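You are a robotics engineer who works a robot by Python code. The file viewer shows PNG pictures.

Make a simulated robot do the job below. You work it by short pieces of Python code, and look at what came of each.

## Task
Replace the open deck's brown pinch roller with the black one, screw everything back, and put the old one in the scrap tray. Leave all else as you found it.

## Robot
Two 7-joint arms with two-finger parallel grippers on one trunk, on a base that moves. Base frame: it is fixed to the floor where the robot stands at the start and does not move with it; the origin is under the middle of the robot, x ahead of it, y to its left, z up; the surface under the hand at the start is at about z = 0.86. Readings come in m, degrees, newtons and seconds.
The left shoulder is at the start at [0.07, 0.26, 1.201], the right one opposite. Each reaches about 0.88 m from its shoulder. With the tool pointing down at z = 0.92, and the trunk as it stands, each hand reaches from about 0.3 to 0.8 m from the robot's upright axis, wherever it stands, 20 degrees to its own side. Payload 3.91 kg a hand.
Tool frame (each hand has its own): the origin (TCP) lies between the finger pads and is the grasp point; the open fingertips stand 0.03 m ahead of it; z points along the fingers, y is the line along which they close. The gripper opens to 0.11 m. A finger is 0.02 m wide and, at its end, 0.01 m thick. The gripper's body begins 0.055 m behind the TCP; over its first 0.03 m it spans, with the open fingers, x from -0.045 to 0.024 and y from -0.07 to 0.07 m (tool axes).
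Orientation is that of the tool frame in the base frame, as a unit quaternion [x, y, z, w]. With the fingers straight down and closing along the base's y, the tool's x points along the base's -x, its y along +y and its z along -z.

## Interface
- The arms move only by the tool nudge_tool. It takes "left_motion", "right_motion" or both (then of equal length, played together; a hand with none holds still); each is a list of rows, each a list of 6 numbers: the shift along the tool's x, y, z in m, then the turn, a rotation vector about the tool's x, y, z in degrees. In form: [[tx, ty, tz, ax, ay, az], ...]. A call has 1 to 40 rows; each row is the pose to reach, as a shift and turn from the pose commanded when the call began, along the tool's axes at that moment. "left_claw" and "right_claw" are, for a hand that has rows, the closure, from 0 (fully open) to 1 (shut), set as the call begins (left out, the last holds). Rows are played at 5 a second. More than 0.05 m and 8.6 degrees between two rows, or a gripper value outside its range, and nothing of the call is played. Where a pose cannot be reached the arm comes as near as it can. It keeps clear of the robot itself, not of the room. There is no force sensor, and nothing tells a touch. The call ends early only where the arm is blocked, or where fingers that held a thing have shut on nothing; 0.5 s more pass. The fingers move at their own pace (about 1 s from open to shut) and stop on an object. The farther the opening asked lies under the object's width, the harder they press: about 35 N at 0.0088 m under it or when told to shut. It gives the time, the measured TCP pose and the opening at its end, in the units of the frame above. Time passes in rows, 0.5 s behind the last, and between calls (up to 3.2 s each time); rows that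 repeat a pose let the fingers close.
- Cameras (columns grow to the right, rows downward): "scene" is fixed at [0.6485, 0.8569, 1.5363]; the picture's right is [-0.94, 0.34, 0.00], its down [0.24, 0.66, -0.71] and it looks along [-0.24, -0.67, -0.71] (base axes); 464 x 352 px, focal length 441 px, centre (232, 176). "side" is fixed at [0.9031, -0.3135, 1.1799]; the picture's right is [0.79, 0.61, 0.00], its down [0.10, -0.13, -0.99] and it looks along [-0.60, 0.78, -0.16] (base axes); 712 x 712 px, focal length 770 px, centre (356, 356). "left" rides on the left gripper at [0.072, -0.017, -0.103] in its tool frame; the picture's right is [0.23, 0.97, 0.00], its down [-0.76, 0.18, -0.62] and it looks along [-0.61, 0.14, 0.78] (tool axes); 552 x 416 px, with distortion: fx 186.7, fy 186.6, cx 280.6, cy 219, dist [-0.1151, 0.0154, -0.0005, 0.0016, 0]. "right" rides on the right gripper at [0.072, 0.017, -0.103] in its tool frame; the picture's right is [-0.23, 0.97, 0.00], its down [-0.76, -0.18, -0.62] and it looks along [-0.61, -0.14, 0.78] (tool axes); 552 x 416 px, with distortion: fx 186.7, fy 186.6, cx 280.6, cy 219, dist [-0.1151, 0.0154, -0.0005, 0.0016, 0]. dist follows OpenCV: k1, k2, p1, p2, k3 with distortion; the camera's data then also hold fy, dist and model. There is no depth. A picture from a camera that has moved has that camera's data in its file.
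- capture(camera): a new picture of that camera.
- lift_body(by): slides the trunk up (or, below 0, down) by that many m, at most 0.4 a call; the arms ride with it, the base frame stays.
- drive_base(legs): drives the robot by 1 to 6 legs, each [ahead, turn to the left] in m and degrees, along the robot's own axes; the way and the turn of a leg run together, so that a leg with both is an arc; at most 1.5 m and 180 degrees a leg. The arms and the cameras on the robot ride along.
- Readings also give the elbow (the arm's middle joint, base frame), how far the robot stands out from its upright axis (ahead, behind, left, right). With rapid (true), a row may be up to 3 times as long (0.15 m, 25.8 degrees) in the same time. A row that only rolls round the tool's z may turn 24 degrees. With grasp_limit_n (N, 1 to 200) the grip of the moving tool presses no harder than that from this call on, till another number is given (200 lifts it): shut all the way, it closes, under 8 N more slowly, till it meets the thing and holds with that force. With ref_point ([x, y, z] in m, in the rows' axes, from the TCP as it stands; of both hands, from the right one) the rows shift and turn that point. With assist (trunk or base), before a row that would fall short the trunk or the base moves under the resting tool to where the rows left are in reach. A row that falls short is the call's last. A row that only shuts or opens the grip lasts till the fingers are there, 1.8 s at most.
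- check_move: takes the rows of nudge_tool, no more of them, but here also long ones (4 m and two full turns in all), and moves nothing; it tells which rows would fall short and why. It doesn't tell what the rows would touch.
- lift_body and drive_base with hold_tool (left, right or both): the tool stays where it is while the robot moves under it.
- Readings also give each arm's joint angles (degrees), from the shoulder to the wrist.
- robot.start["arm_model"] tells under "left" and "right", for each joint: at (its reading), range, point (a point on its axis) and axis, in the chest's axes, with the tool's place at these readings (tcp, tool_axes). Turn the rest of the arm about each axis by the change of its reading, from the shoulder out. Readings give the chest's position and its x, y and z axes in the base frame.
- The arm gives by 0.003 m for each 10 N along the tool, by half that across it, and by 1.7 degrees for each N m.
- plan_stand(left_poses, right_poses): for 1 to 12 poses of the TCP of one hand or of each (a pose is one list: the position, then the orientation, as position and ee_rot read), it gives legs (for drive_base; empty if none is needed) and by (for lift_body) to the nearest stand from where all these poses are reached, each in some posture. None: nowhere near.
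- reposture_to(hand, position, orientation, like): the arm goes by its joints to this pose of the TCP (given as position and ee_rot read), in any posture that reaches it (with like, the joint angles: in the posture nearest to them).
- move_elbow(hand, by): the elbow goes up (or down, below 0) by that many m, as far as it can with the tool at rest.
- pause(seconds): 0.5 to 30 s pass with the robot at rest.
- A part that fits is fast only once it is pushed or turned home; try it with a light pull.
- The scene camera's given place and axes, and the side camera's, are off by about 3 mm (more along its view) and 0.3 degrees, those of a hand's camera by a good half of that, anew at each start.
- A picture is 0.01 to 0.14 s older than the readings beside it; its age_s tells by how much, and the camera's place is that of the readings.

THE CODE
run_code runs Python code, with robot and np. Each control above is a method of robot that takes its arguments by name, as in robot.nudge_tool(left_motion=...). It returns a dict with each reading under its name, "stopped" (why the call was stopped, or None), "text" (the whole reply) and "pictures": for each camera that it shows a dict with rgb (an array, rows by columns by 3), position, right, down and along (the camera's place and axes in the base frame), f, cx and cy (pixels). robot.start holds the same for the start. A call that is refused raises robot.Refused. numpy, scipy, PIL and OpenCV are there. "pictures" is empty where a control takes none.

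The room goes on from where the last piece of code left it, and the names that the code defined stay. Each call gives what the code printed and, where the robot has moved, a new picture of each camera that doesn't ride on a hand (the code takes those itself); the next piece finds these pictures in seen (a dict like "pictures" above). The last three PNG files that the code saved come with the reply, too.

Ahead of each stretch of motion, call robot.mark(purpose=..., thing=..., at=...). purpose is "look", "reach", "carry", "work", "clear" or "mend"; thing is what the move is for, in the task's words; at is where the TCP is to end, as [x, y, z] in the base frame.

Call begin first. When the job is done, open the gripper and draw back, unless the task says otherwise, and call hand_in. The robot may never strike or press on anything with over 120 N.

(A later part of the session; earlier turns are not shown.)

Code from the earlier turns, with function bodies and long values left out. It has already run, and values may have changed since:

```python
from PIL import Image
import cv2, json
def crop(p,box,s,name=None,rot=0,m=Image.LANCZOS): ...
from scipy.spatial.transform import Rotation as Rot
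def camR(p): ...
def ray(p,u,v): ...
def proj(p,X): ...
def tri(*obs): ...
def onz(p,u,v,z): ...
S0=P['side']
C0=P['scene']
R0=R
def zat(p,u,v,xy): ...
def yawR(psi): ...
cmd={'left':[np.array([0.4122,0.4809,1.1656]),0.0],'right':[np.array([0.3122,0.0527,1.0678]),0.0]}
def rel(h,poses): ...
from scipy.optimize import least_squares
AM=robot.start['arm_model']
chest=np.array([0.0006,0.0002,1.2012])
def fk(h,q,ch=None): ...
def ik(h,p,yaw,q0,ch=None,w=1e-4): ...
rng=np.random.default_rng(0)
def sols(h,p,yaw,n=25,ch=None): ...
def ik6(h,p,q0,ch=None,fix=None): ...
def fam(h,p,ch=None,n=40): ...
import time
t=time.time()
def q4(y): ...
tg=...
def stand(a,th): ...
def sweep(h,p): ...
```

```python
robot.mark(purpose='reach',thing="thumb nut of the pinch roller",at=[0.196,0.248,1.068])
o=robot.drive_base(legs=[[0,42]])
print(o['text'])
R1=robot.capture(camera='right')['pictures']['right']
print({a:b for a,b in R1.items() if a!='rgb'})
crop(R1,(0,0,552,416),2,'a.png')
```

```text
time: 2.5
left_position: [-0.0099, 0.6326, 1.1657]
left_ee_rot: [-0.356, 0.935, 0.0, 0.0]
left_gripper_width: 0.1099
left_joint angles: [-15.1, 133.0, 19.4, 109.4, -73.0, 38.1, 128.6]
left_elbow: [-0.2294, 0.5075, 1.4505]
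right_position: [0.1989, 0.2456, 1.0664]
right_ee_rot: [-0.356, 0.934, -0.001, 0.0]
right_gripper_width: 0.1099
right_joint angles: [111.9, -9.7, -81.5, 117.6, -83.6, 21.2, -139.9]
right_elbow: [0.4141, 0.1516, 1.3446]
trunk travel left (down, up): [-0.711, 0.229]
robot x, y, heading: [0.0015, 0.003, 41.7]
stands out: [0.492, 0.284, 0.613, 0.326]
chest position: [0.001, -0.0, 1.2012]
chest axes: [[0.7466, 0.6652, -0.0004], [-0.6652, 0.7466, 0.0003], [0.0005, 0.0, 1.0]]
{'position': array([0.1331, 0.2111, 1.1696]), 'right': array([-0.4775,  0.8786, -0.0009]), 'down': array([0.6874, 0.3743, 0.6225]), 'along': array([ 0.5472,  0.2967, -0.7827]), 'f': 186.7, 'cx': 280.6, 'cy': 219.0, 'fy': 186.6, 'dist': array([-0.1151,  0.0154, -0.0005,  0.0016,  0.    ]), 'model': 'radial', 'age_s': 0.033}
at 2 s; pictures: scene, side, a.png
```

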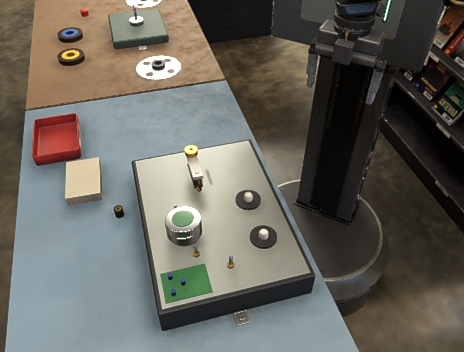

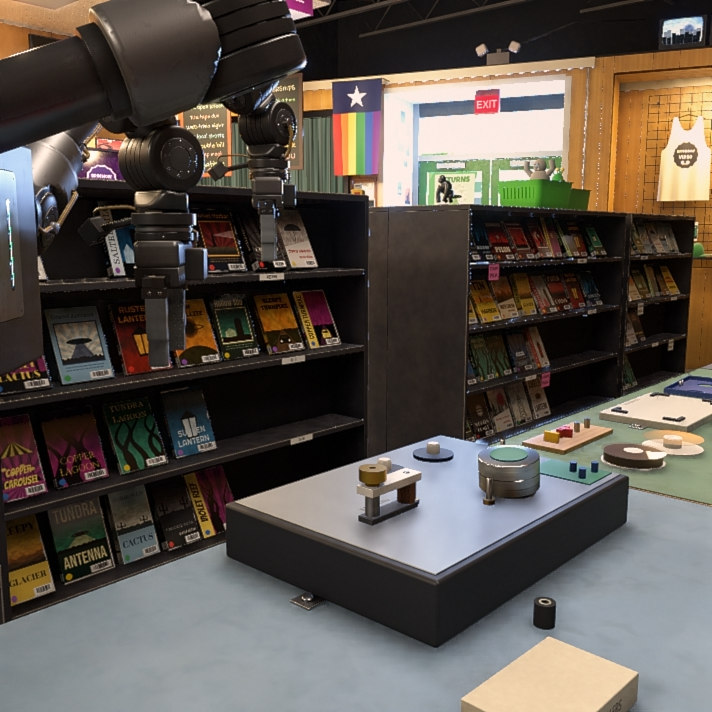

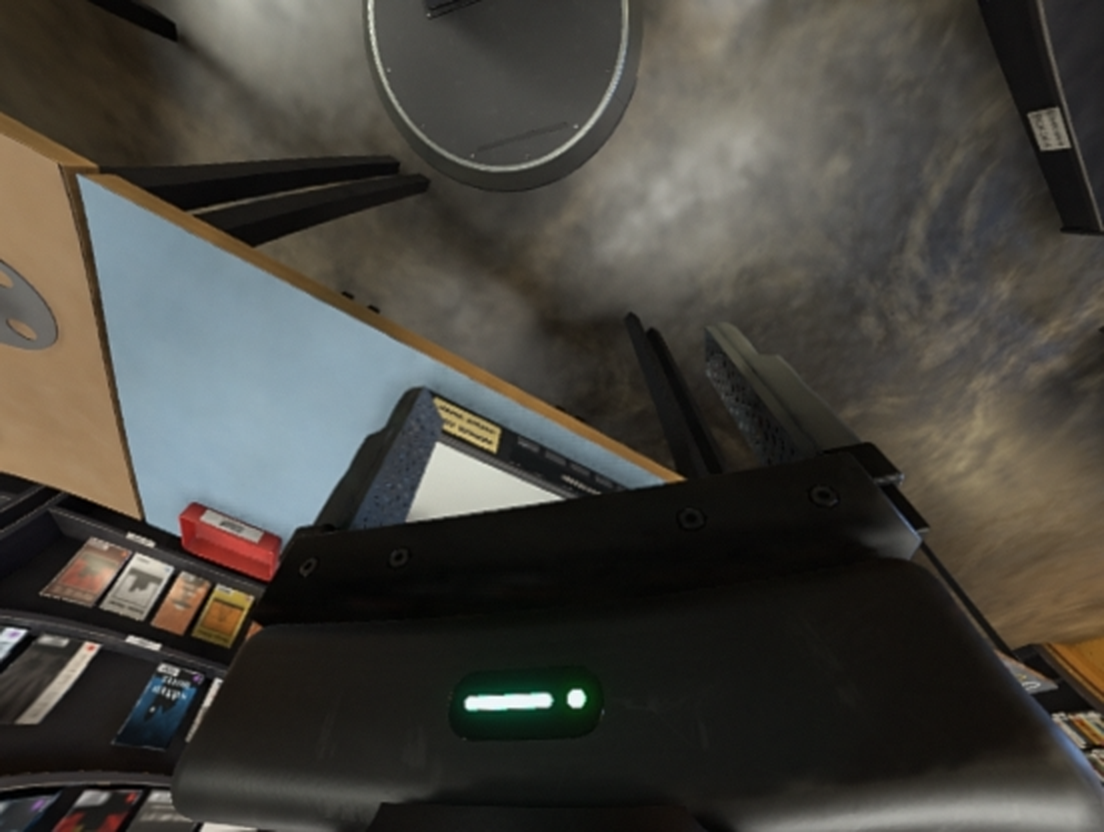

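```python
cmd['right']=[np.array([0.1984,0.2463,1.0670]),41.7]
LOG=[]
def line(p1,y1=None,n=None,v=0.03,w=8.0,ease=True,p0=None,y0=None):
    if p0 is None: p0,y0=cmd['right']
    p0=np.array(p0,float);p1=np.array(p1,float);y1=y0 if y1 is None else y1
    if n is None: n=int(np.ceil(max(np.linalg.norm(p1-p0)/v,abs(y1-y0)/w,1)))+(2 if ease else 0)
    wt=np.ones(n)
    if ease and n>=4: wt[[0,-1]]=1/3;wt[[1,-2]]=2/3
    s=np.cumsum(wt)/wt.sum()
    return [(p0+(p1-p0)*t,y0+(y1-y0)*t) for t in s]
def myaw(o):
    Rm=Rot.from_quat(o['right_ee_rot']);e=(Rm*yawR(cmd['right'][1]).inv()).as_rotvec(degrees=True);return e.round(2)
def go(poses,width=None,**kw):
    if width is not None: kw['right_claw']=float(np.clip(1-width/0.11,0,1))
    o=robot.nudge_tool(right_motion=rel('right',poses),**kw)
    cmd['right']=[np.array(poses[-1][0],float),float(poses[-1][1])]
    LOG.append((cmd['right'][0].copy(),cmd['right'][1],{k:v for k,v in o.items() if k!='pictures'}))
    print('t',o['time'],'cmd',cmd['right'][0],round(cmd['right'][1],1),'err mm',((np.array(o['right_position'])-cmd['right'][0])*1000).round(1),'rot',myaw(o),'w',o['right_gripper_width'],'q',o['right_joint angles'],'chest',o['chest position'])
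    if o['stopped']:
        print(o['text']);raise RuntimeError('stopped: '+str(o['stopped']))
    return o
def chk(poses): print(robot.check_move(right_motion=rel('right',poses))['text'])
SN={}
def snap(name):
    d={c:robot.capture(camera=c)['pictures'][c] for c in ('right','side','scene')}
    d['cmd']=(cmd['right'][0].copy(),cmd['right'][1]);d['o']=LOG[-1][2] if LOG else None
    SN[name]=d;return d
nut=np.array([0.5059,0.2258])
ps=line([*nut,1.013],-274.35,n=40)
print(max(abs(ps[i+1][1]-ps[i][1]) for i in range(39)))
chk(ps)
chk(ps[::2]+[ps[-1],([*nut,0.990],-274.35),([*nut,0.990],-184.35),([*nut,0.990],-94.35),([*nut,0.990],-4.35)])
```

```text
8.317105263157941
every row is in reach
every row is in reach
at 2 s; pictures: scene, side
```

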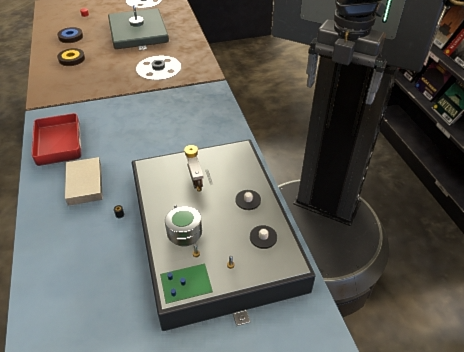

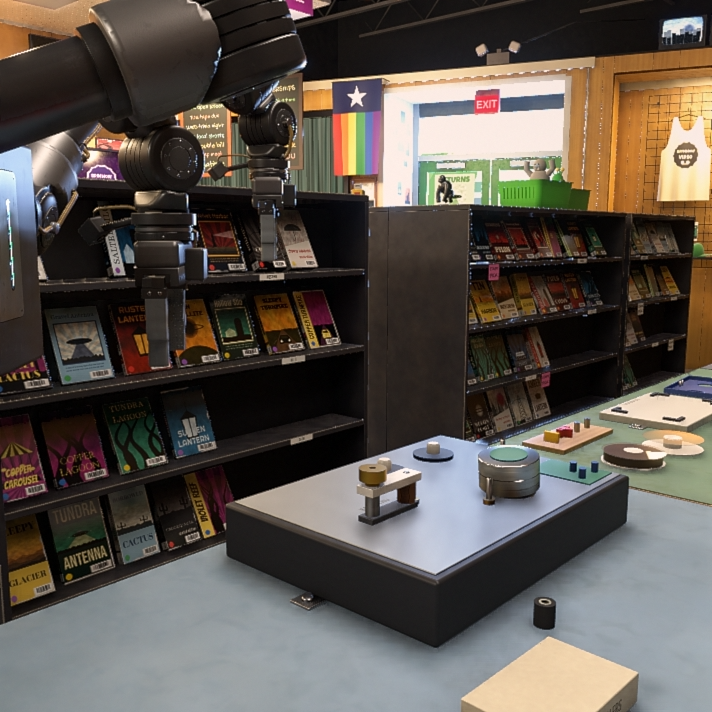

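```python
robot.mark(purpose='reach',thing="thumb nut of the pinch roller",at=[0.506,0.226,0.990])
o=go(ps,width=0.038)
d=snap('hover')
crop(d['right'],(180,110,380,260),6,'a.png')
crop(d['side'],(325,400,445,535),8,'b.png')
crop(d['scene'],(155,100,235,200),11,'c.png')
```

```text
t 10.8 cmd [0.5059 0.2258 1.013 ] -274.4 err mm [0.6 0.7 1. ] rot [-0.16  0.17 -0.11] w 0.0383 q [113.5, 20.8, -113.1, 100.9, -71.8, 19.0, 124.7] chest [0.0006, 0.0002, 1.2016]
at 11 s; pictures: scene, side, a.png, b.png, c.png
```

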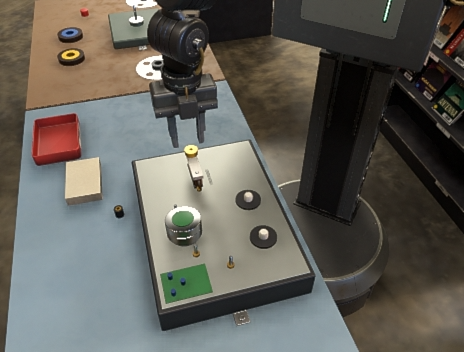

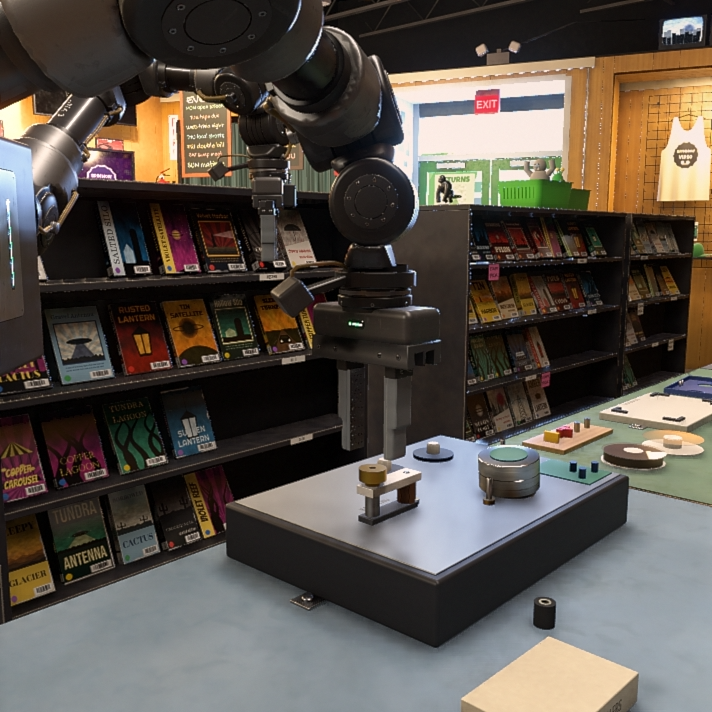

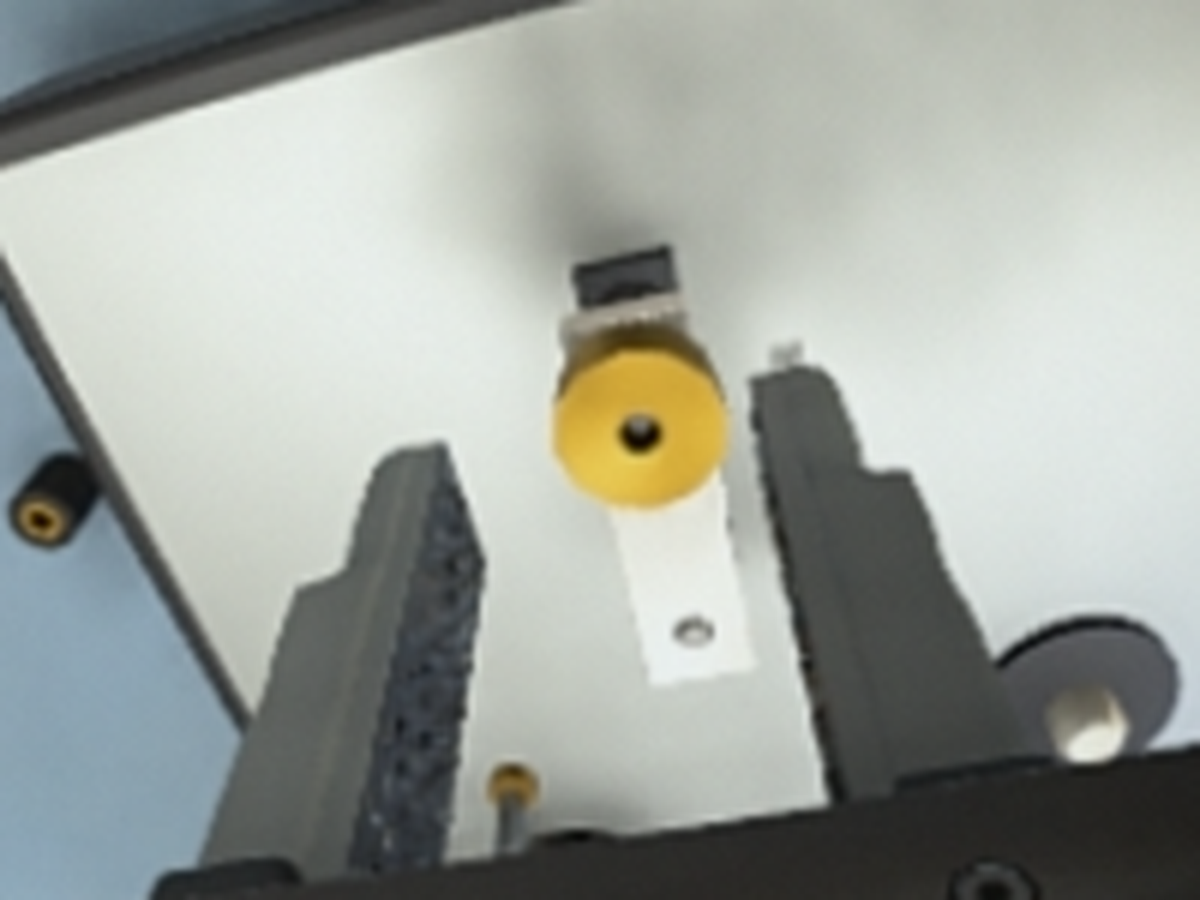

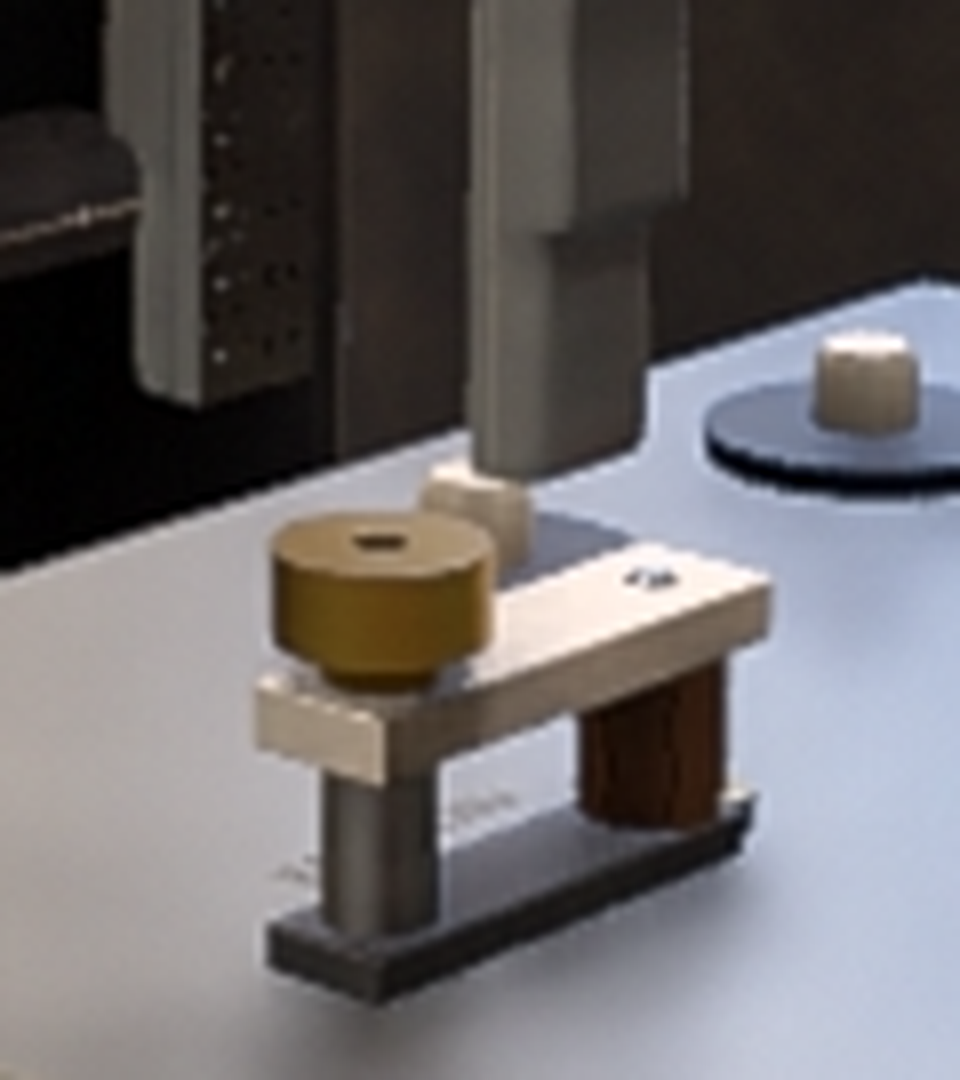

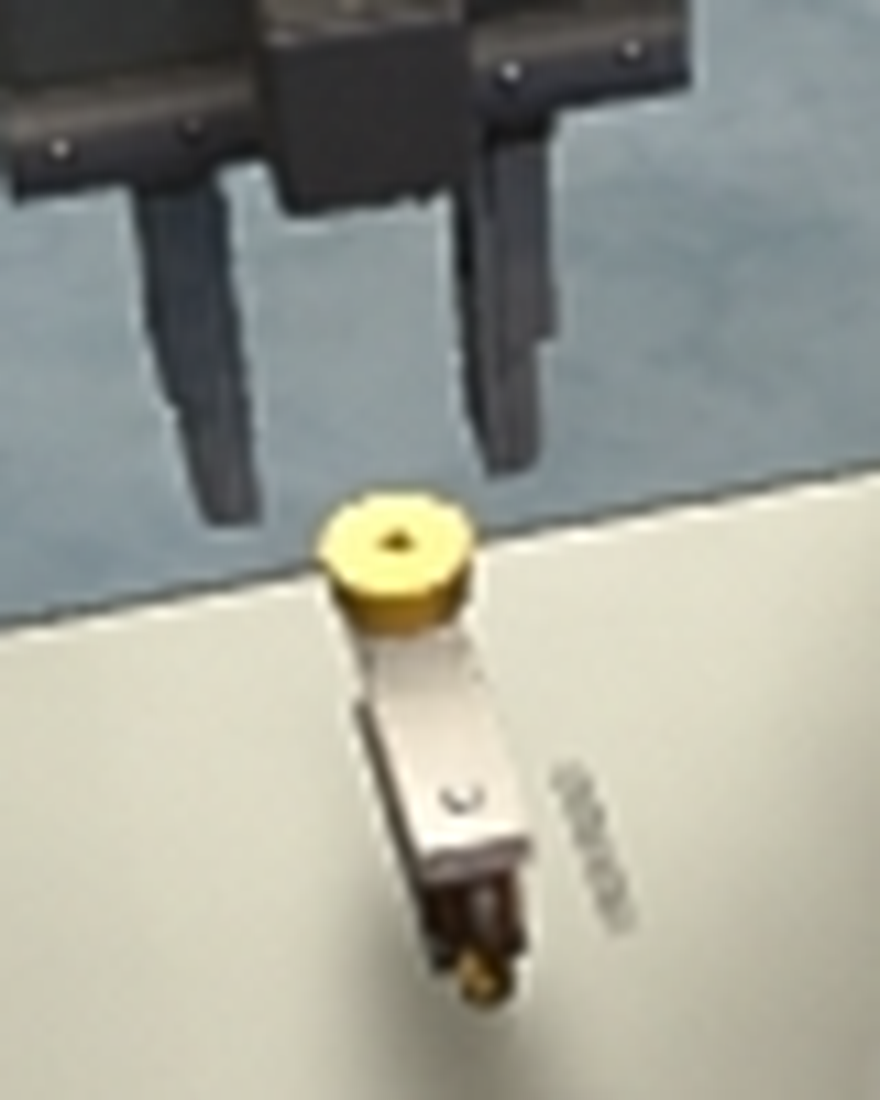

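```python
from PIL import ImageDraw
# mean nominal hand camera mount
ms=[]
for p,o_ in [(R0,robot.start),(d['right'],d['o'])]:
    Rt=Rot.from_quat(o_['right_ee_rot']);ms.append(Rt.inv()*Rot.from_matrix(camR(p)));print(Rt.inv().apply(p['position']-np.array(o_['right_position'])),ms[-1].as_matrix().T.ravel())
HC={'t':np.array([0.072,0.017,-0.103]),'R':Rot.concatenate(ms).mean().as_matrix()}
def handcam(pose,rgb=None,hc=None):
    hc=hc or HC;Rt=yawR(pose[1]).as_matrix();M=Rt@hc['R']
    return dict(position=pose[0]+Rt@hc['t'],right=M[:,0],down=M[:,1],along=M[:,2],f=186.7,fy=186.6,cx=280.6,cy=219.,dist=R0['dist'],rgb=rgb)
def T(pose,X): return pose[0]+yawR(pose[1]).apply(np.array(X,float))
def over(p,box,s,polys,name=None,gamma=1.0):
    rgb=(255*(np.asarray(p['rgb'])/255.)**gamma)
    im=crop(rgb,box,s);dr=ImageDraw.Draw(im)
    for P_,col in polys:
        uv=(np.atleast_2d(proj(p,P_))-box[:2])*s
        if len(uv)==1:
            u,v=uv[0];dr.line([u-7,v,u+7,v],fill=col);dr.line([u,v-7,u,v+7],fill=col)
        else: dr.line([tuple(a) for a in uv],fill=col)
    if name: im.save(name)
    return im
def circ(c,r,z=None,n=48):
    a=np.linspace(0,2*np.pi,n+1);return np.stack([c[0]+r*np.cos(a),c[1]+r*np.sin(a),0*a+(c[2] if z is None else z)],1)
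def pads(pose,w): return [(T(pose,[[.01,s*w/2,-.0],[.01,s*w/2,.03],[-.01,s*w/2,.03],[-.01,s*w/2,-.0]]),'red') for s in (1,-1)]
pl=pads(d['cmd'],0.0383)+[(circ(nut,0.0125,0.9706),'cyan'),([*nut,0.9706],'cyan'),([0.5097,0.275,0.9548],'cyan')]
over(handcam(d['cmd'],d['right']['rgb']),(235,145,335,230),12,pl,'a.png')
over(d['side'],(335,425,415,495),15,pl,'b.png',0.6)
over(d['scene'],(165,125,215,165),22,pl,'c.png',0.8)
```

```text
[ 0.0707  0.0159 -0.1007] [-0.2259  0.9741  0.001  -0.7622 -0.1761 -0.6229 -0.6066 -0.1415  0.7823]
[ 0.073   0.0167 -0.1014] [-0.2272  0.9739  0.0002 -0.7599 -0.1772 -0.6254 -0.609  -0.1422  0.7803]
at 11 s; pictures: a.png, b.png, c.png
```

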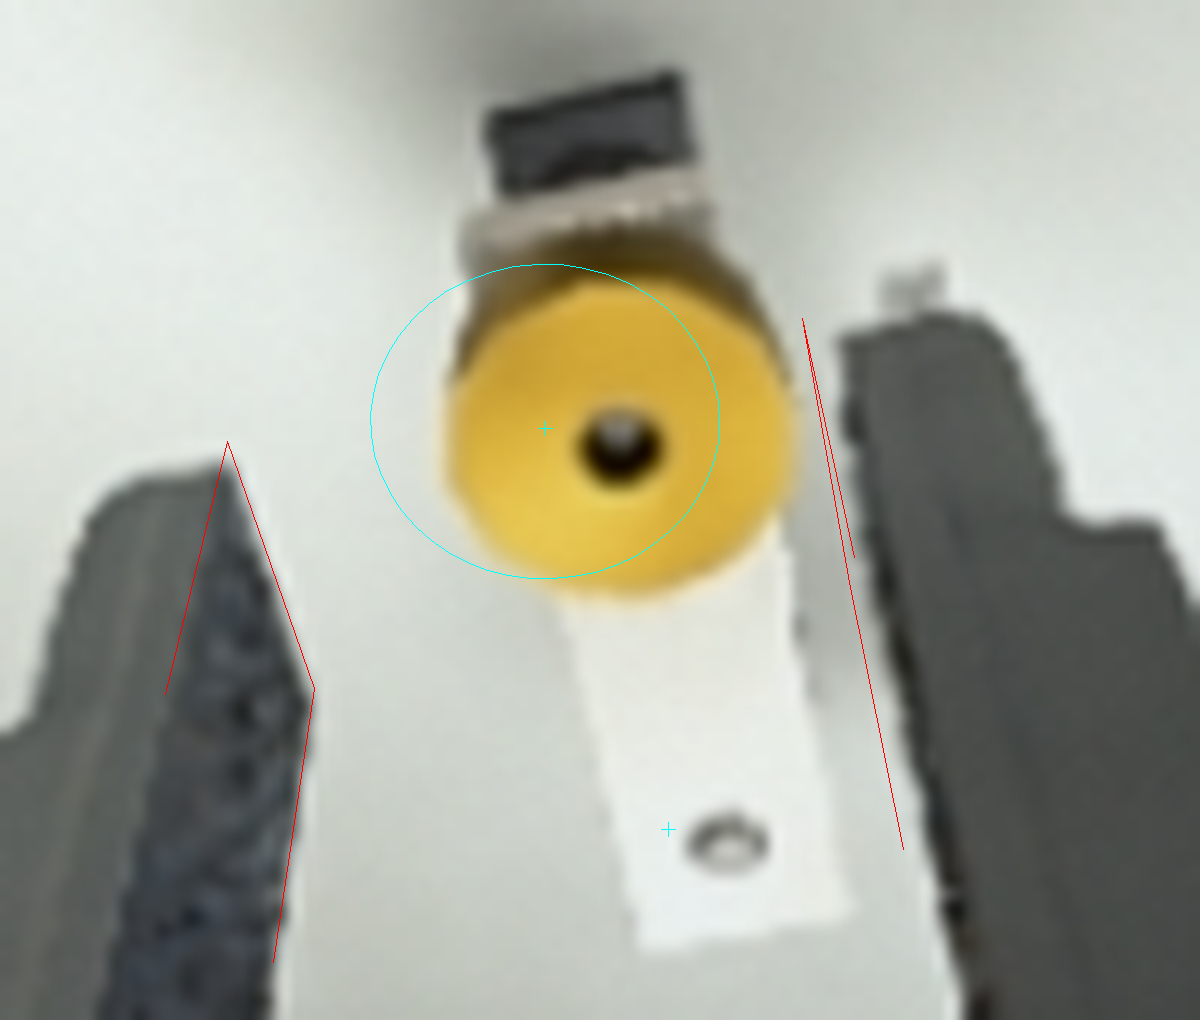

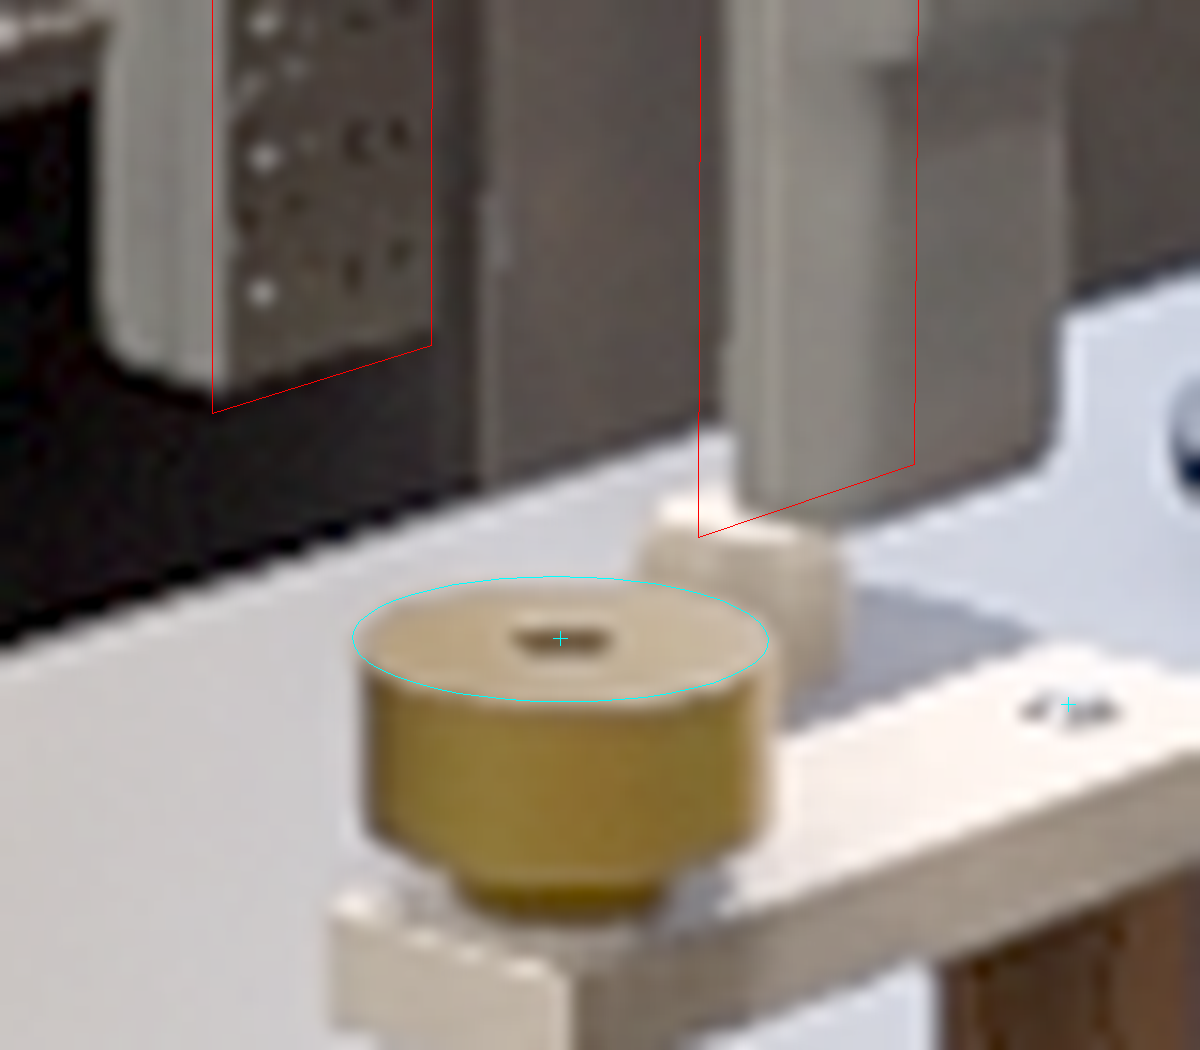

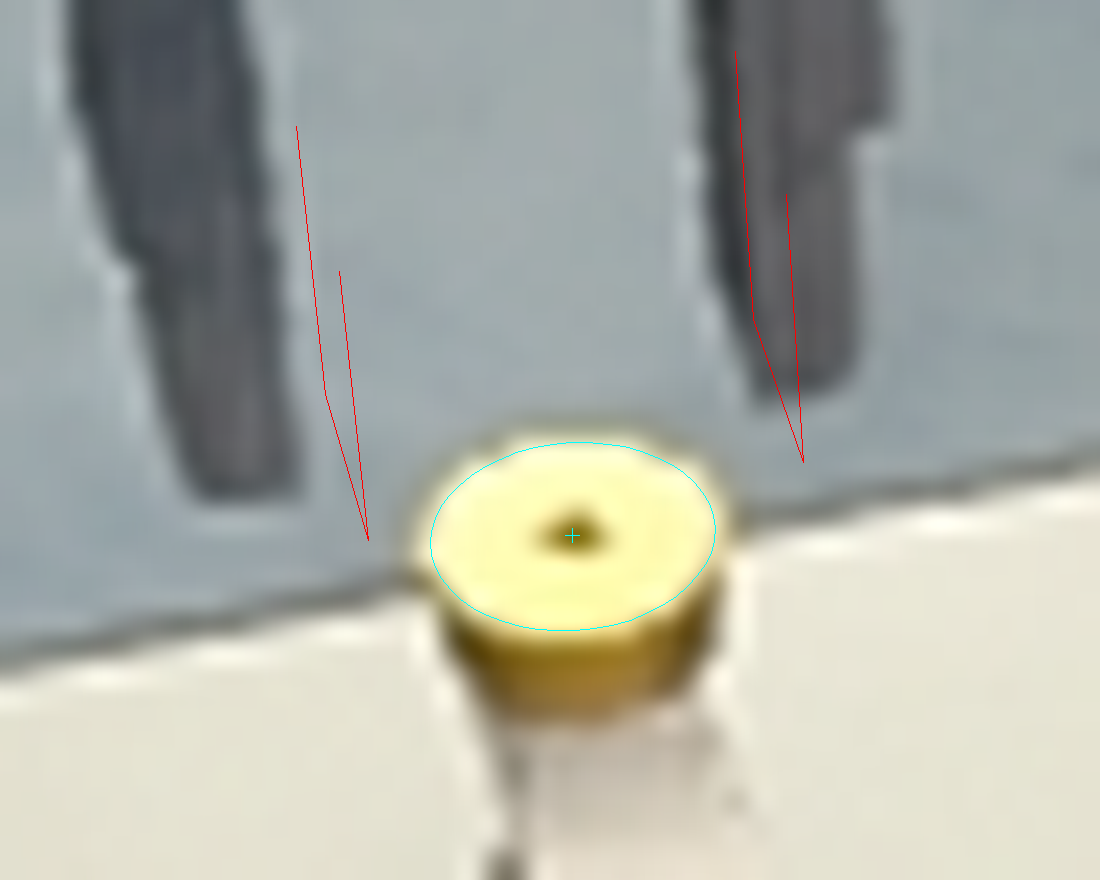

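```python
OBS=[] # (cam, snap, point or ('f',sx,sy), u,v,sigma)
def ob(cam,sn,org,s,items):
    for it in items:
        OBS.append((cam,sn,it[0],org[0]+it[1]/s,org[1]+it[2]/s,it[3] if len(it)>3 else 0.3))
ob('right','hover',(235,145),12,[(('f',1,-1),231,465),(('f',-1,-1),313,706,.5),(('f',1,1),838,337),('nut',620,446),('pin',728,843),('pc1',641,950,.5),('pc2',855,912,.5)])
ob('right','hover',(180,110),6,[('black',41,520)])
ob('side','hover',(335,425),15,[(('f',1,1),229,394),(('f',-1,1),435,330,.4),(('f',1,-1),735,518,.6),('nut',562,641),('pin',1070,711)])
ob('side','hover',(345,450),12,[('pc1',920,268,.5),('pc2',735,215,.7)])
ob('side','hover',(520,585),16,[('black',402,268)])
ob('scene','hover',(165,125),22,[(('f',-1,-1),304,497),(('f',-1,1),752,411),('nut',573,534)])
ob('scene','hover',(170,135),16,[('pin',431,599),('pc1',372,682,.5),('pc2',530,655,.5)])
ob('scene','hover',(20,100),4,[('black',394,434)])
PT={'nut':[0.5059,0.2258,0.9706],'pin':[0.5097,0.275,0.9548],'pc1':[0.5201,0.2856,0.9539],'pc2':[0.5013,0.2875,0.9541],'black':[0.6654,0.2475,0.8822]}
HC0={'t':np.array([0.072,0.017,-0.1027]),'R':HC['R'].copy()}
def adj(p,x):
    M=camR(p);q=dict(p);q['position']=p['position']+M@x[:3]/1000;M=M@Rot.from_rotvec(x[3:6],degrees=True).as_matrix()
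    q['right'],q['down'],q['along']=M.T;return q
def BA(verbose=True,sp=0.25):
    global HC,SC,CC,FG,PTS,DP
    names=list(PT);sns=sorted({o[1] for o in OBS})
    def unpack(x):
        sc=adj(S0,x[0:6]);cc=adj(C0,x[6:12]);hc={'t':HC0['t']+HC0['R']@x[12:15]/1000,'R':HC0['R']@Rot.from_rotvec(x[15:18],degrees=True).as_matrix()}
        fg=x[18:21];pts={n:np.array(PT[n])+x[21+3*i:24+3*i]/1000 for i,n in enumerate(names)};k=21+3*len(names)
        dp={n:x[k+3*i:k+3+3*i] for i,n in enumerate(sns)}
        return sc,cc,hc,fg,pts,dp
    def f(x):
        sc,cc,hc,fg,pts,dp=unpack(x);r=[]
        for cam,sn,pt,u,v,sg in OBS:
            pose=(SN[sn]['cmd'][0]+dp[sn]/1000,SN[sn]['cmd'][1])
            p={'side':sc,'scene':cc}.get(cam) or handcam(pose,hc=hc)
            if isinstance(pt,tuple):
                w=SN[sn]['o']['right_gripper_width'];X=T(pose,[pt[1]*(0.01+fg[0]/1000),pt[2]*(w/2+fg[1]/1000),0.03+fg[2]/1000])
            else: X=pts[pt]
            r+=list((proj(p,X)-[u,v])/sg)
        r+=list(x[:21]/np.array([3,3,5,.3,.3,.3]*2+[1.8,1.8,3,.25,.25,.2]+[.5,1,.3]))
        for n in sns: r+=list(dp[n]/SN[n].get('sp',sp))
        return np.array(r)
    s=least_squares(f,np.zeros(21+3*len(names)+3*len(sns)))
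    SC,CC,HC,FG,PTS,DP=unpack(s.x);sd=np.sqrt(np.diag(np.linalg.inv(s.jac.T@s.jac)))
    if verbose:
        print(s.x[:21].round(2),'rms',np.sqrt(np.mean(s.fun[:2*len(OBS)]**2)))
        for i,n in enumerate(names): print(n,PTS[n],sd[21+3*i:24+3*i].round(2))
        print({k:v.round(2) for k,v in DP.items()})
        for i,o_ in enumerate(OBS):
            if np.abs(s.fun[2*i:2*i+2]).max()>1.8: print('res',o_[:3],s.fun[2*i:2*i+2])
BA()
print(np.linalg.norm((PTS['pin']-PTS['nut'])[:2]),np.degrees(np.arctan2(*(PTS['pin']-PTS['nut'])[:2])))
def ortho(p,c,z,half=0.02,n=900,name=None,ang=0):
    g=(np.arange(n)+.5-n/2)*2*half/n;gx,gy=np.meshgrid(g,-g)
    a=np.radians(ang);X=np.stack([c[0]+gx.ravel()*np.cos(a)-gy.ravel()*np.sin(a),c[1]+gx.ravel()*np.sin(a)+gy.ravel()*np.cos(a),np.full(n*n,z)],1);uv=(proj(p,X)-0.5).astype(np.float32).reshape(n,n,2)
    im=cv2.remap(np.asarray(p['rgb']).astype(np.uint8),uv[...,0],uv[...,1],cv2.INTER_LANCZOS4)
    if name: Image.fromarray(im).save(name)
    return im
def HP(sn): return handcam(SN[sn]['cmd'],SN[sn]['right']['rgb'])
im=ortho(HP('hover'),PTS['nut'],PTS['nut'][2],name='a.png').astype(float)
def radial(im,half=0.02):
    n=im.shape[0];y=cv2.GaussianBlur(im,(0,0),5);a=np.radians(np.arange(360));rr=np.arange(0.0105,0.0145,0.00002)
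    mx=(n/2-.5+np.outer(np.cos(a),rr)/(2*half)*n).astype(np.float32);my=(n/2-.5-np.outer(np.sin(a),rr)/(2*half)*n).astype(np.float32)
    s=cv2.remap(y,mx,my,cv2.INTER_LINEAR)@np.array([.3,.59,.11]);g=np.abs(np.gradient(cv2.GaussianBlur(s,(31,1),6),axis=1));return rr[g.argmax(1)]*1000
r=radial(im);F=np.fft.rfft(r)/180
print(r.mean(),[(k,round(abs(F[k]),3),round(-np.degrees(np.angle(F[k]))/k,1)) for k in (1,2,6,8,10,12,14,16,18,20,24)])
```

```text
[-0.54  0.25  1.14 -0.07 -0.03  0.14  1.91  1.06 -1.82 -0.19  0.18  0.18 -1.3  -1.23  2.41  0.01  0.09  0.02 -0.49  0.7  -0.05] rms 0.3290113401743411
nut [0.5023 0.2289 0.9678] [0.35 0.41 0.52]
pin [0.5061 0.2784 0.9516] [0.41 0.56 0.58]
pc1 [0.517  0.2886 0.9512] [0.52 0.75 0.7 ]
pc2 [0.4972 0.2907 0.9509] [0.56 0.8  0.77]
black [0.6628 0.2502 0.8789] [0.86 0.78 0.95]
{'hover': array([ 0.01, -0.01,  0.  ])}
0.04966134483237906 4.396181858855825
12.844444444444349 [(1, np.float64(0.204), np.float64(-134.2)), (2, np.float64(0.211), np.float64(-22.6)), (6, np.float64(0.312), np.float64(14.4)), (8, np.float64(0.132), np.float64(-11.9)), (10, np.float64(0.151), np.float64(-13.7)), (12, np.float64(0.086), np.float64(-3.6)), (14, np.float64(0.103), np.float64(3.7)), (16, np.float64(0.095), np.float64(4.7)), (18, np.float64(0.079), np.float64(1.1)), (20, np.float64(0.082), np.float64(-4.6)), (24, np.float64(0.067), np.float64(-0.4))]
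at 11 s; pictures: a.png
```

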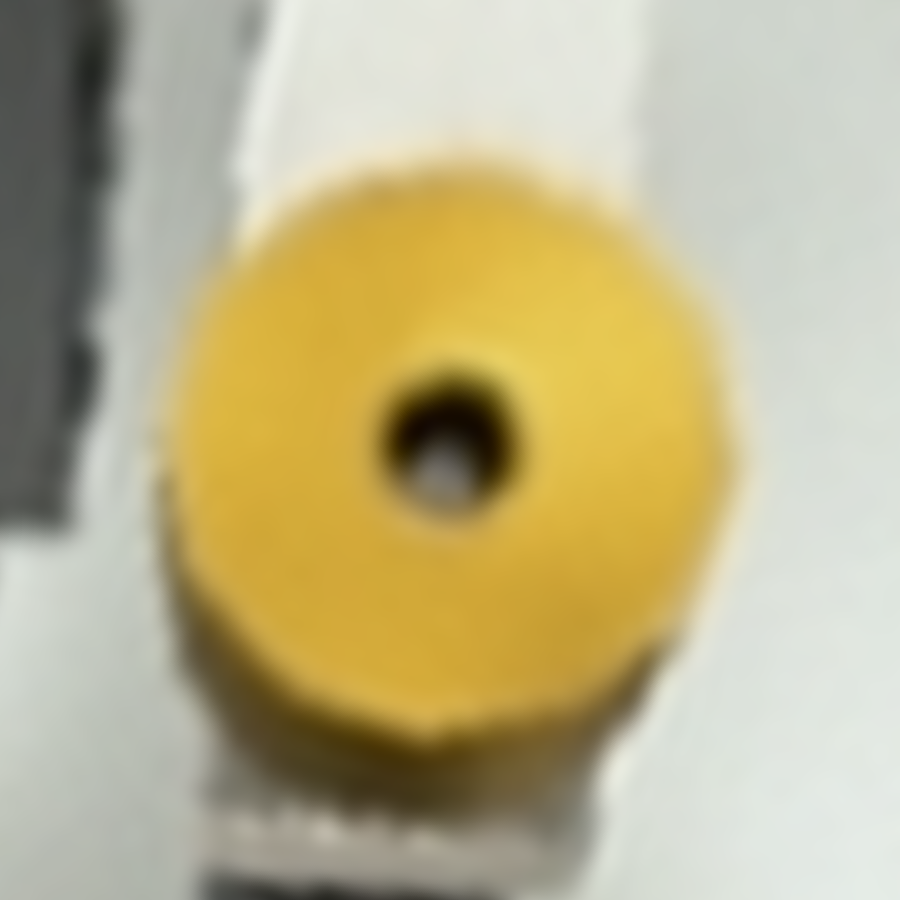

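```python
nut=PTS['nut'][:2].copy()
ps=[(np.array([0.5040,0.2274,1.008]),-280.),(np.array([*nut,1.001]),-286.),(np.array([*nut,0.994]),-289.35),(np.array([*nut,0.9895]),-289.35),(np.array([*nut,0.9875]),-289.35)]
robot.mark(purpose='reach',thing="thumb nut of the pinch roller",at=[*map(float,nut),0.9875])
o=go(ps)
d0=snap('n_open')
o=go([tuple(cmd['right'])],width=0.0)
d=snap('n_grip')
def two(sns,cam,box,s,name,gamma=1):
    ims=[np.asarray(crop(255*(SN[k][cam]['rgb']/255.)**gamma,box,s)) for k in sns];Image.fromarray(np.hstack(ims)).save(name)
two(['n_open','n_grip'],'right',(240,160,320,240),10,'a.png')
two(['n_open','n_grip'],'side',(335,440,425,530),9,'b.png',0.7)
chk([(cmd['right'][0],-289.35+20*i) for i in range(1,16)])
```

```text
t 12.2 cmd [0.5023 0.2289 0.9875] -289.4 err mm [-0.2 -0.8  2.1] rot [-0.07  0.09  0.13] w 0.0383 q [110.4, 20.4, -113.0, 100.9, -71.1, 15.9, 140.1] chest [0.0004, 0.0001, 1.2014]
t 13.0 cmd [0.5023 0.2289 0.9875] -289.4 err mm [-0.1 -0.5  1.8] rot [-0.07  0.09  0.13] w 0.0239 q [110.4, 20.3, -113.0, 100.7, -71.1, 15.9, 140.1] chest [0.0005, 0.0002, 1.2014]
every row is in reach
at 13 s; pictures: scene, side, a.png, b.png
```

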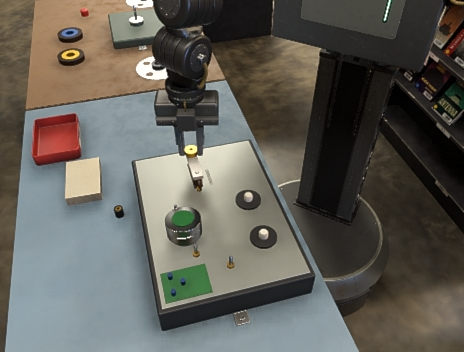

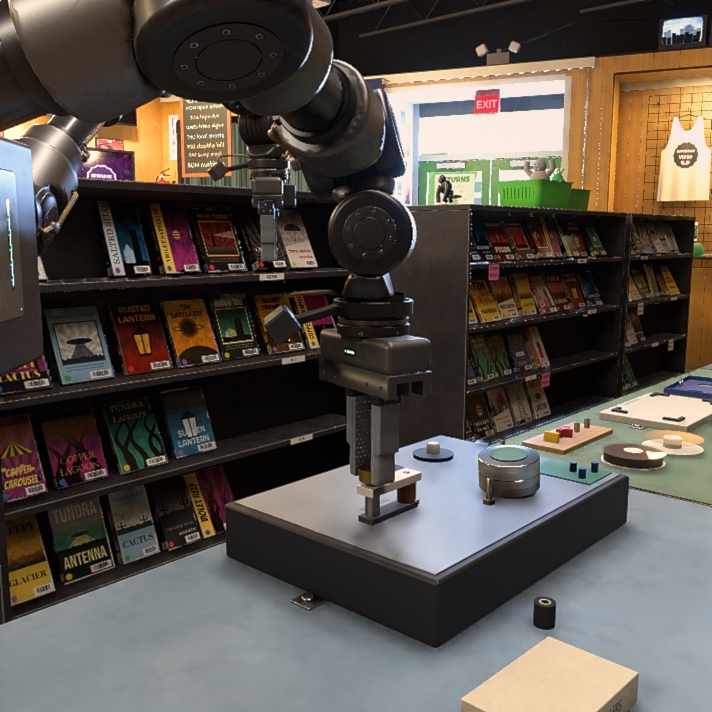

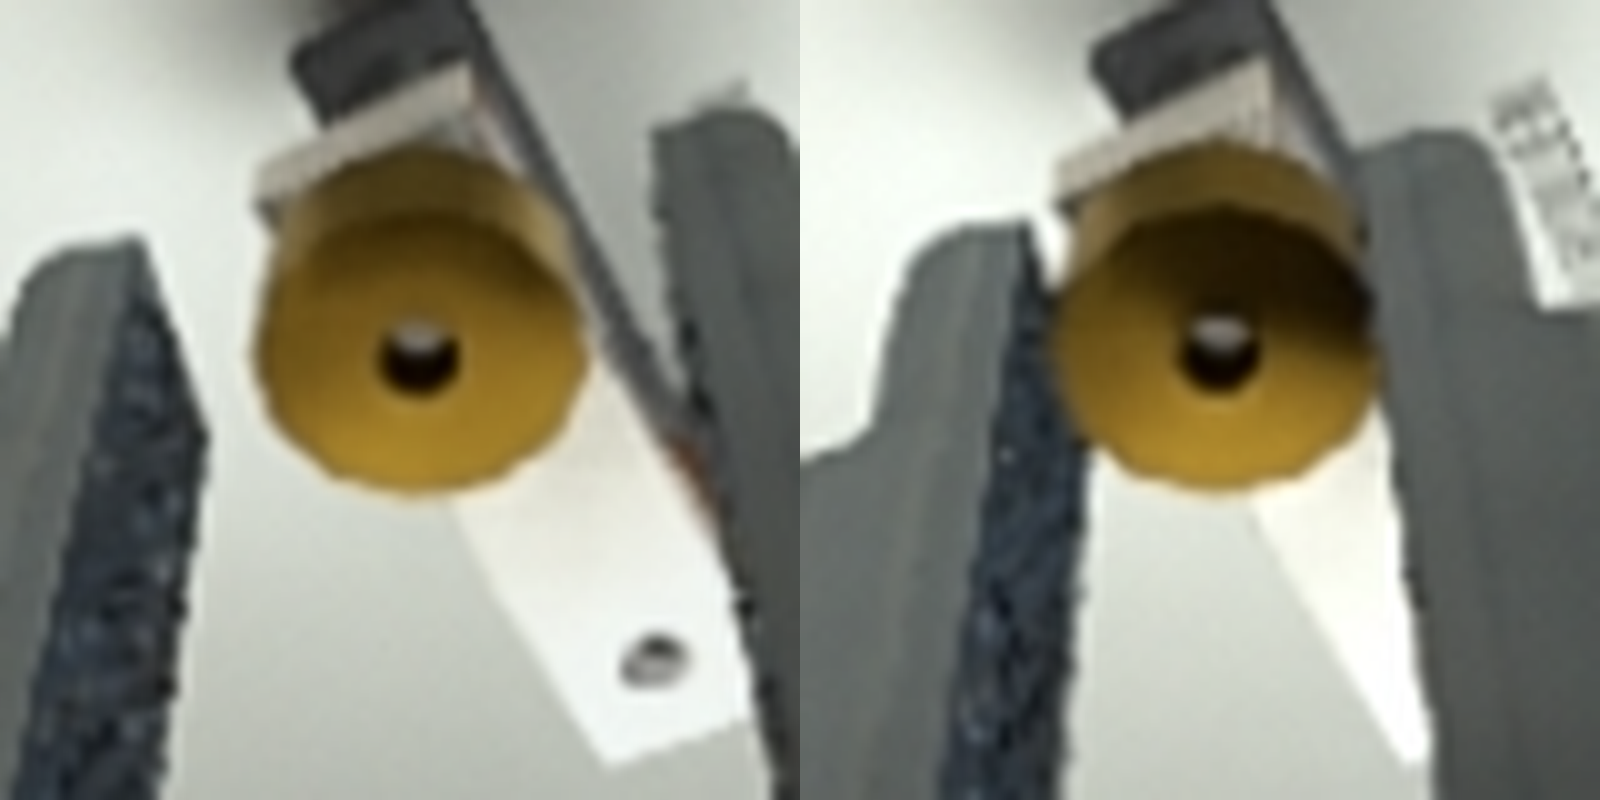

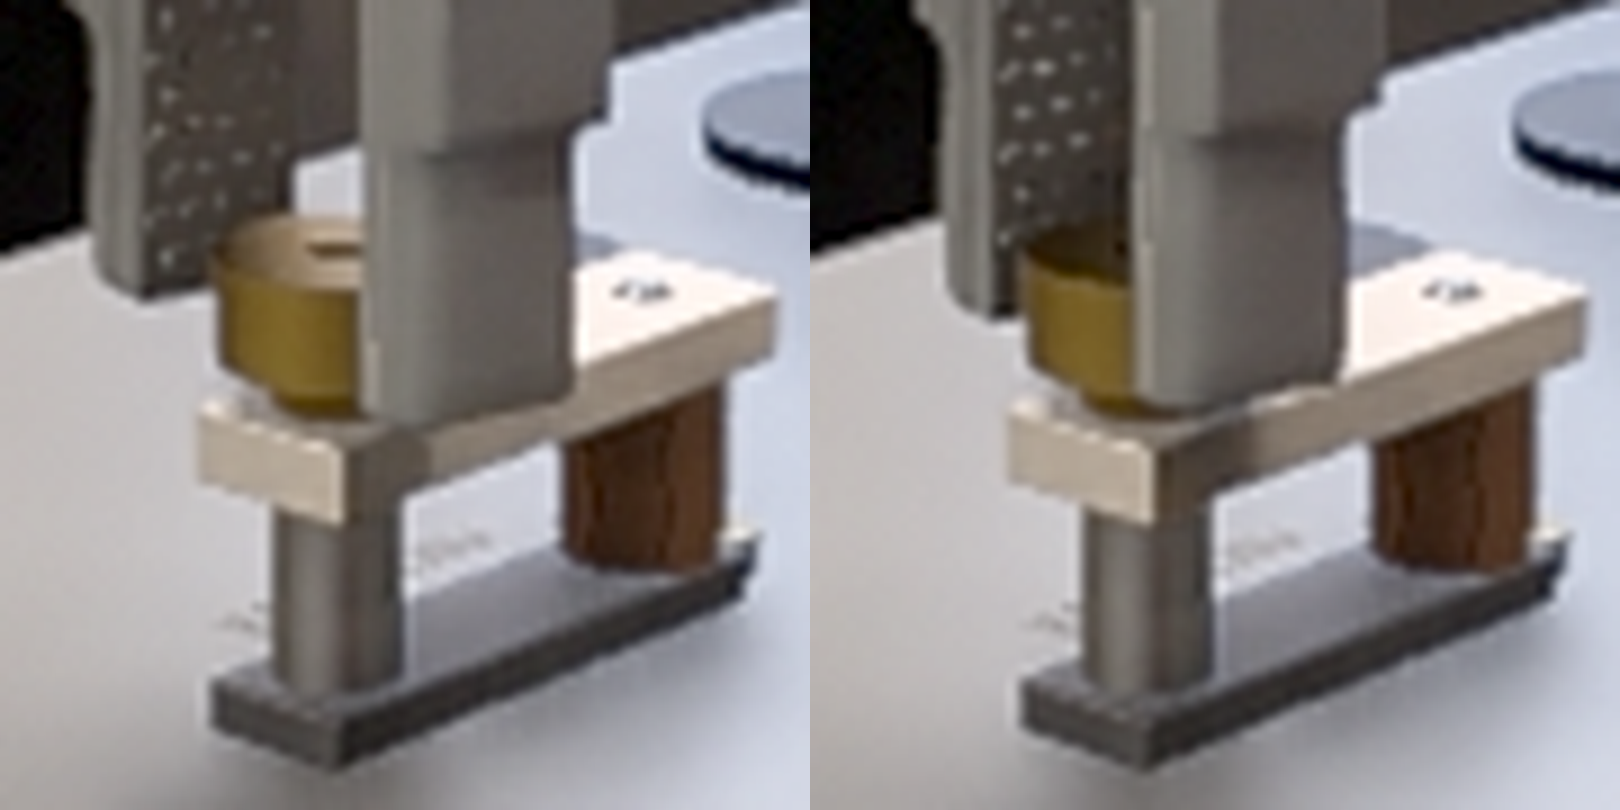

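```python
ob('right','n_open',(240,160),10,[(('f',1,-1),140,234),(('f',-1,-1),211,435,.5),(('f',1,1),651,130),('nut',419,357),('pin',655,660),('pc1',612,770,.5)])
ob('right','n_grip',(160,160),10,[(('f',1,-1),1031,217),(('f',1,1),1357,150,.6),('nut',1220,351)])
ob('side','n_open',(335,440),9,[(('f',1,1),142,300)])
ob('side','n_grip',(245,440),9,[(('f',1,1),995,320)])
BA()
d=snap('n_grip2')
print(np.abs(d['right']['rgb'].astype(float)-SN['n_grip']['right']['rgb']).mean())
def intool(sn,X): return (yawR(SN[sn]['cmd'][1]).inv().apply(X-SN[sn]['cmd'][0]-DP.get(sn,0*X)/1000)*1000).round(2)
for k in ('n_open','n_grip'): print(intool(k,PTS['nut']))
two(['n_grip','n_grip2'],'right',(260,175,305,220),18,'a.png',.8)
```

```text
[-1.1   0.18 -0.95 -0.12  0.01 -0.01  2.16  1.31 -4.59 -0.24  0.18  0.2  -1.4  -1.17  1.95  0.    0.11 -0.06 -0.37  0.84 -0.03] rms 0.49477964867151586
nut [0.5024 0.2291 0.967 ] [0.22 0.28 0.44]
pin [0.5063 0.2789 0.9508] [0.3  0.45 0.5 ]
pc1 [0.5171 0.2895 0.9504] [0.4  0.62 0.62]
pc2 [0.4974 0.2912 0.9501] [0.51 0.75 0.72]
black [0.6637 0.2508 0.8781] [0.8  0.71 0.88]
{'hover': array([ 0.17,  0.1 , -0.44]), 'n_grip': array([0.04, 0.07, 0.23]), 'n_open': array([-0.19, -0.19,  0.21])}
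5.29665871191007
[-0.51 -0.16 20.73]
[-0.19 -0.02 20.75]
at 13 s; pictures: a.png
```

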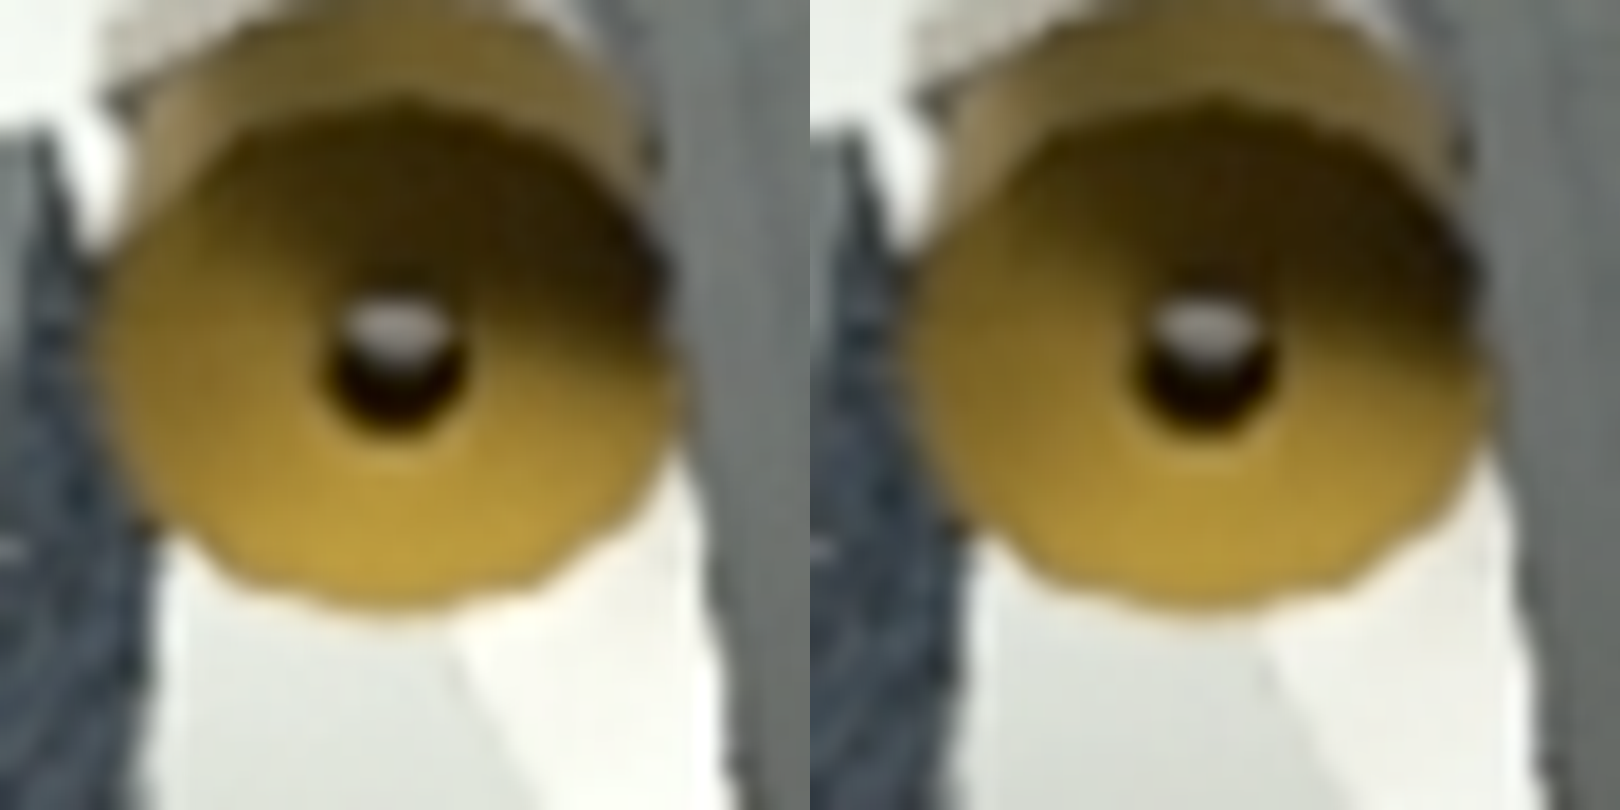

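```python
robot.mark(purpose='work',thing="unscrew the thumb nut",at=[*map(float,nut),0.9875])
p=cmd['right'][0]
o=go([(p,-289.35+a) for a in (5,13,25,41,60,80,98,112,120)])
d=snap('u1')
two(['n_grip2','u1'],'right',(240,160,320,240),10,'a.png',.8)
two(['n_grip2','u1'],'side',(335,440,425,530),9,'b.png',0.7)
```

```text
t 15.2 cmd [0.5023 0.2289 0.9875] -169.4 err mm [1.4 0.1 1.8] rot [ 0.27 -0.44  0.26] w 0.0239 q [117.6, 16.9, -125.6, 102.6, -58.3, 19.7, 23.7] chest [0.0004, 0.0009, 1.2014]
at 15 s; pictures: scene, side, a.png, b.png
```

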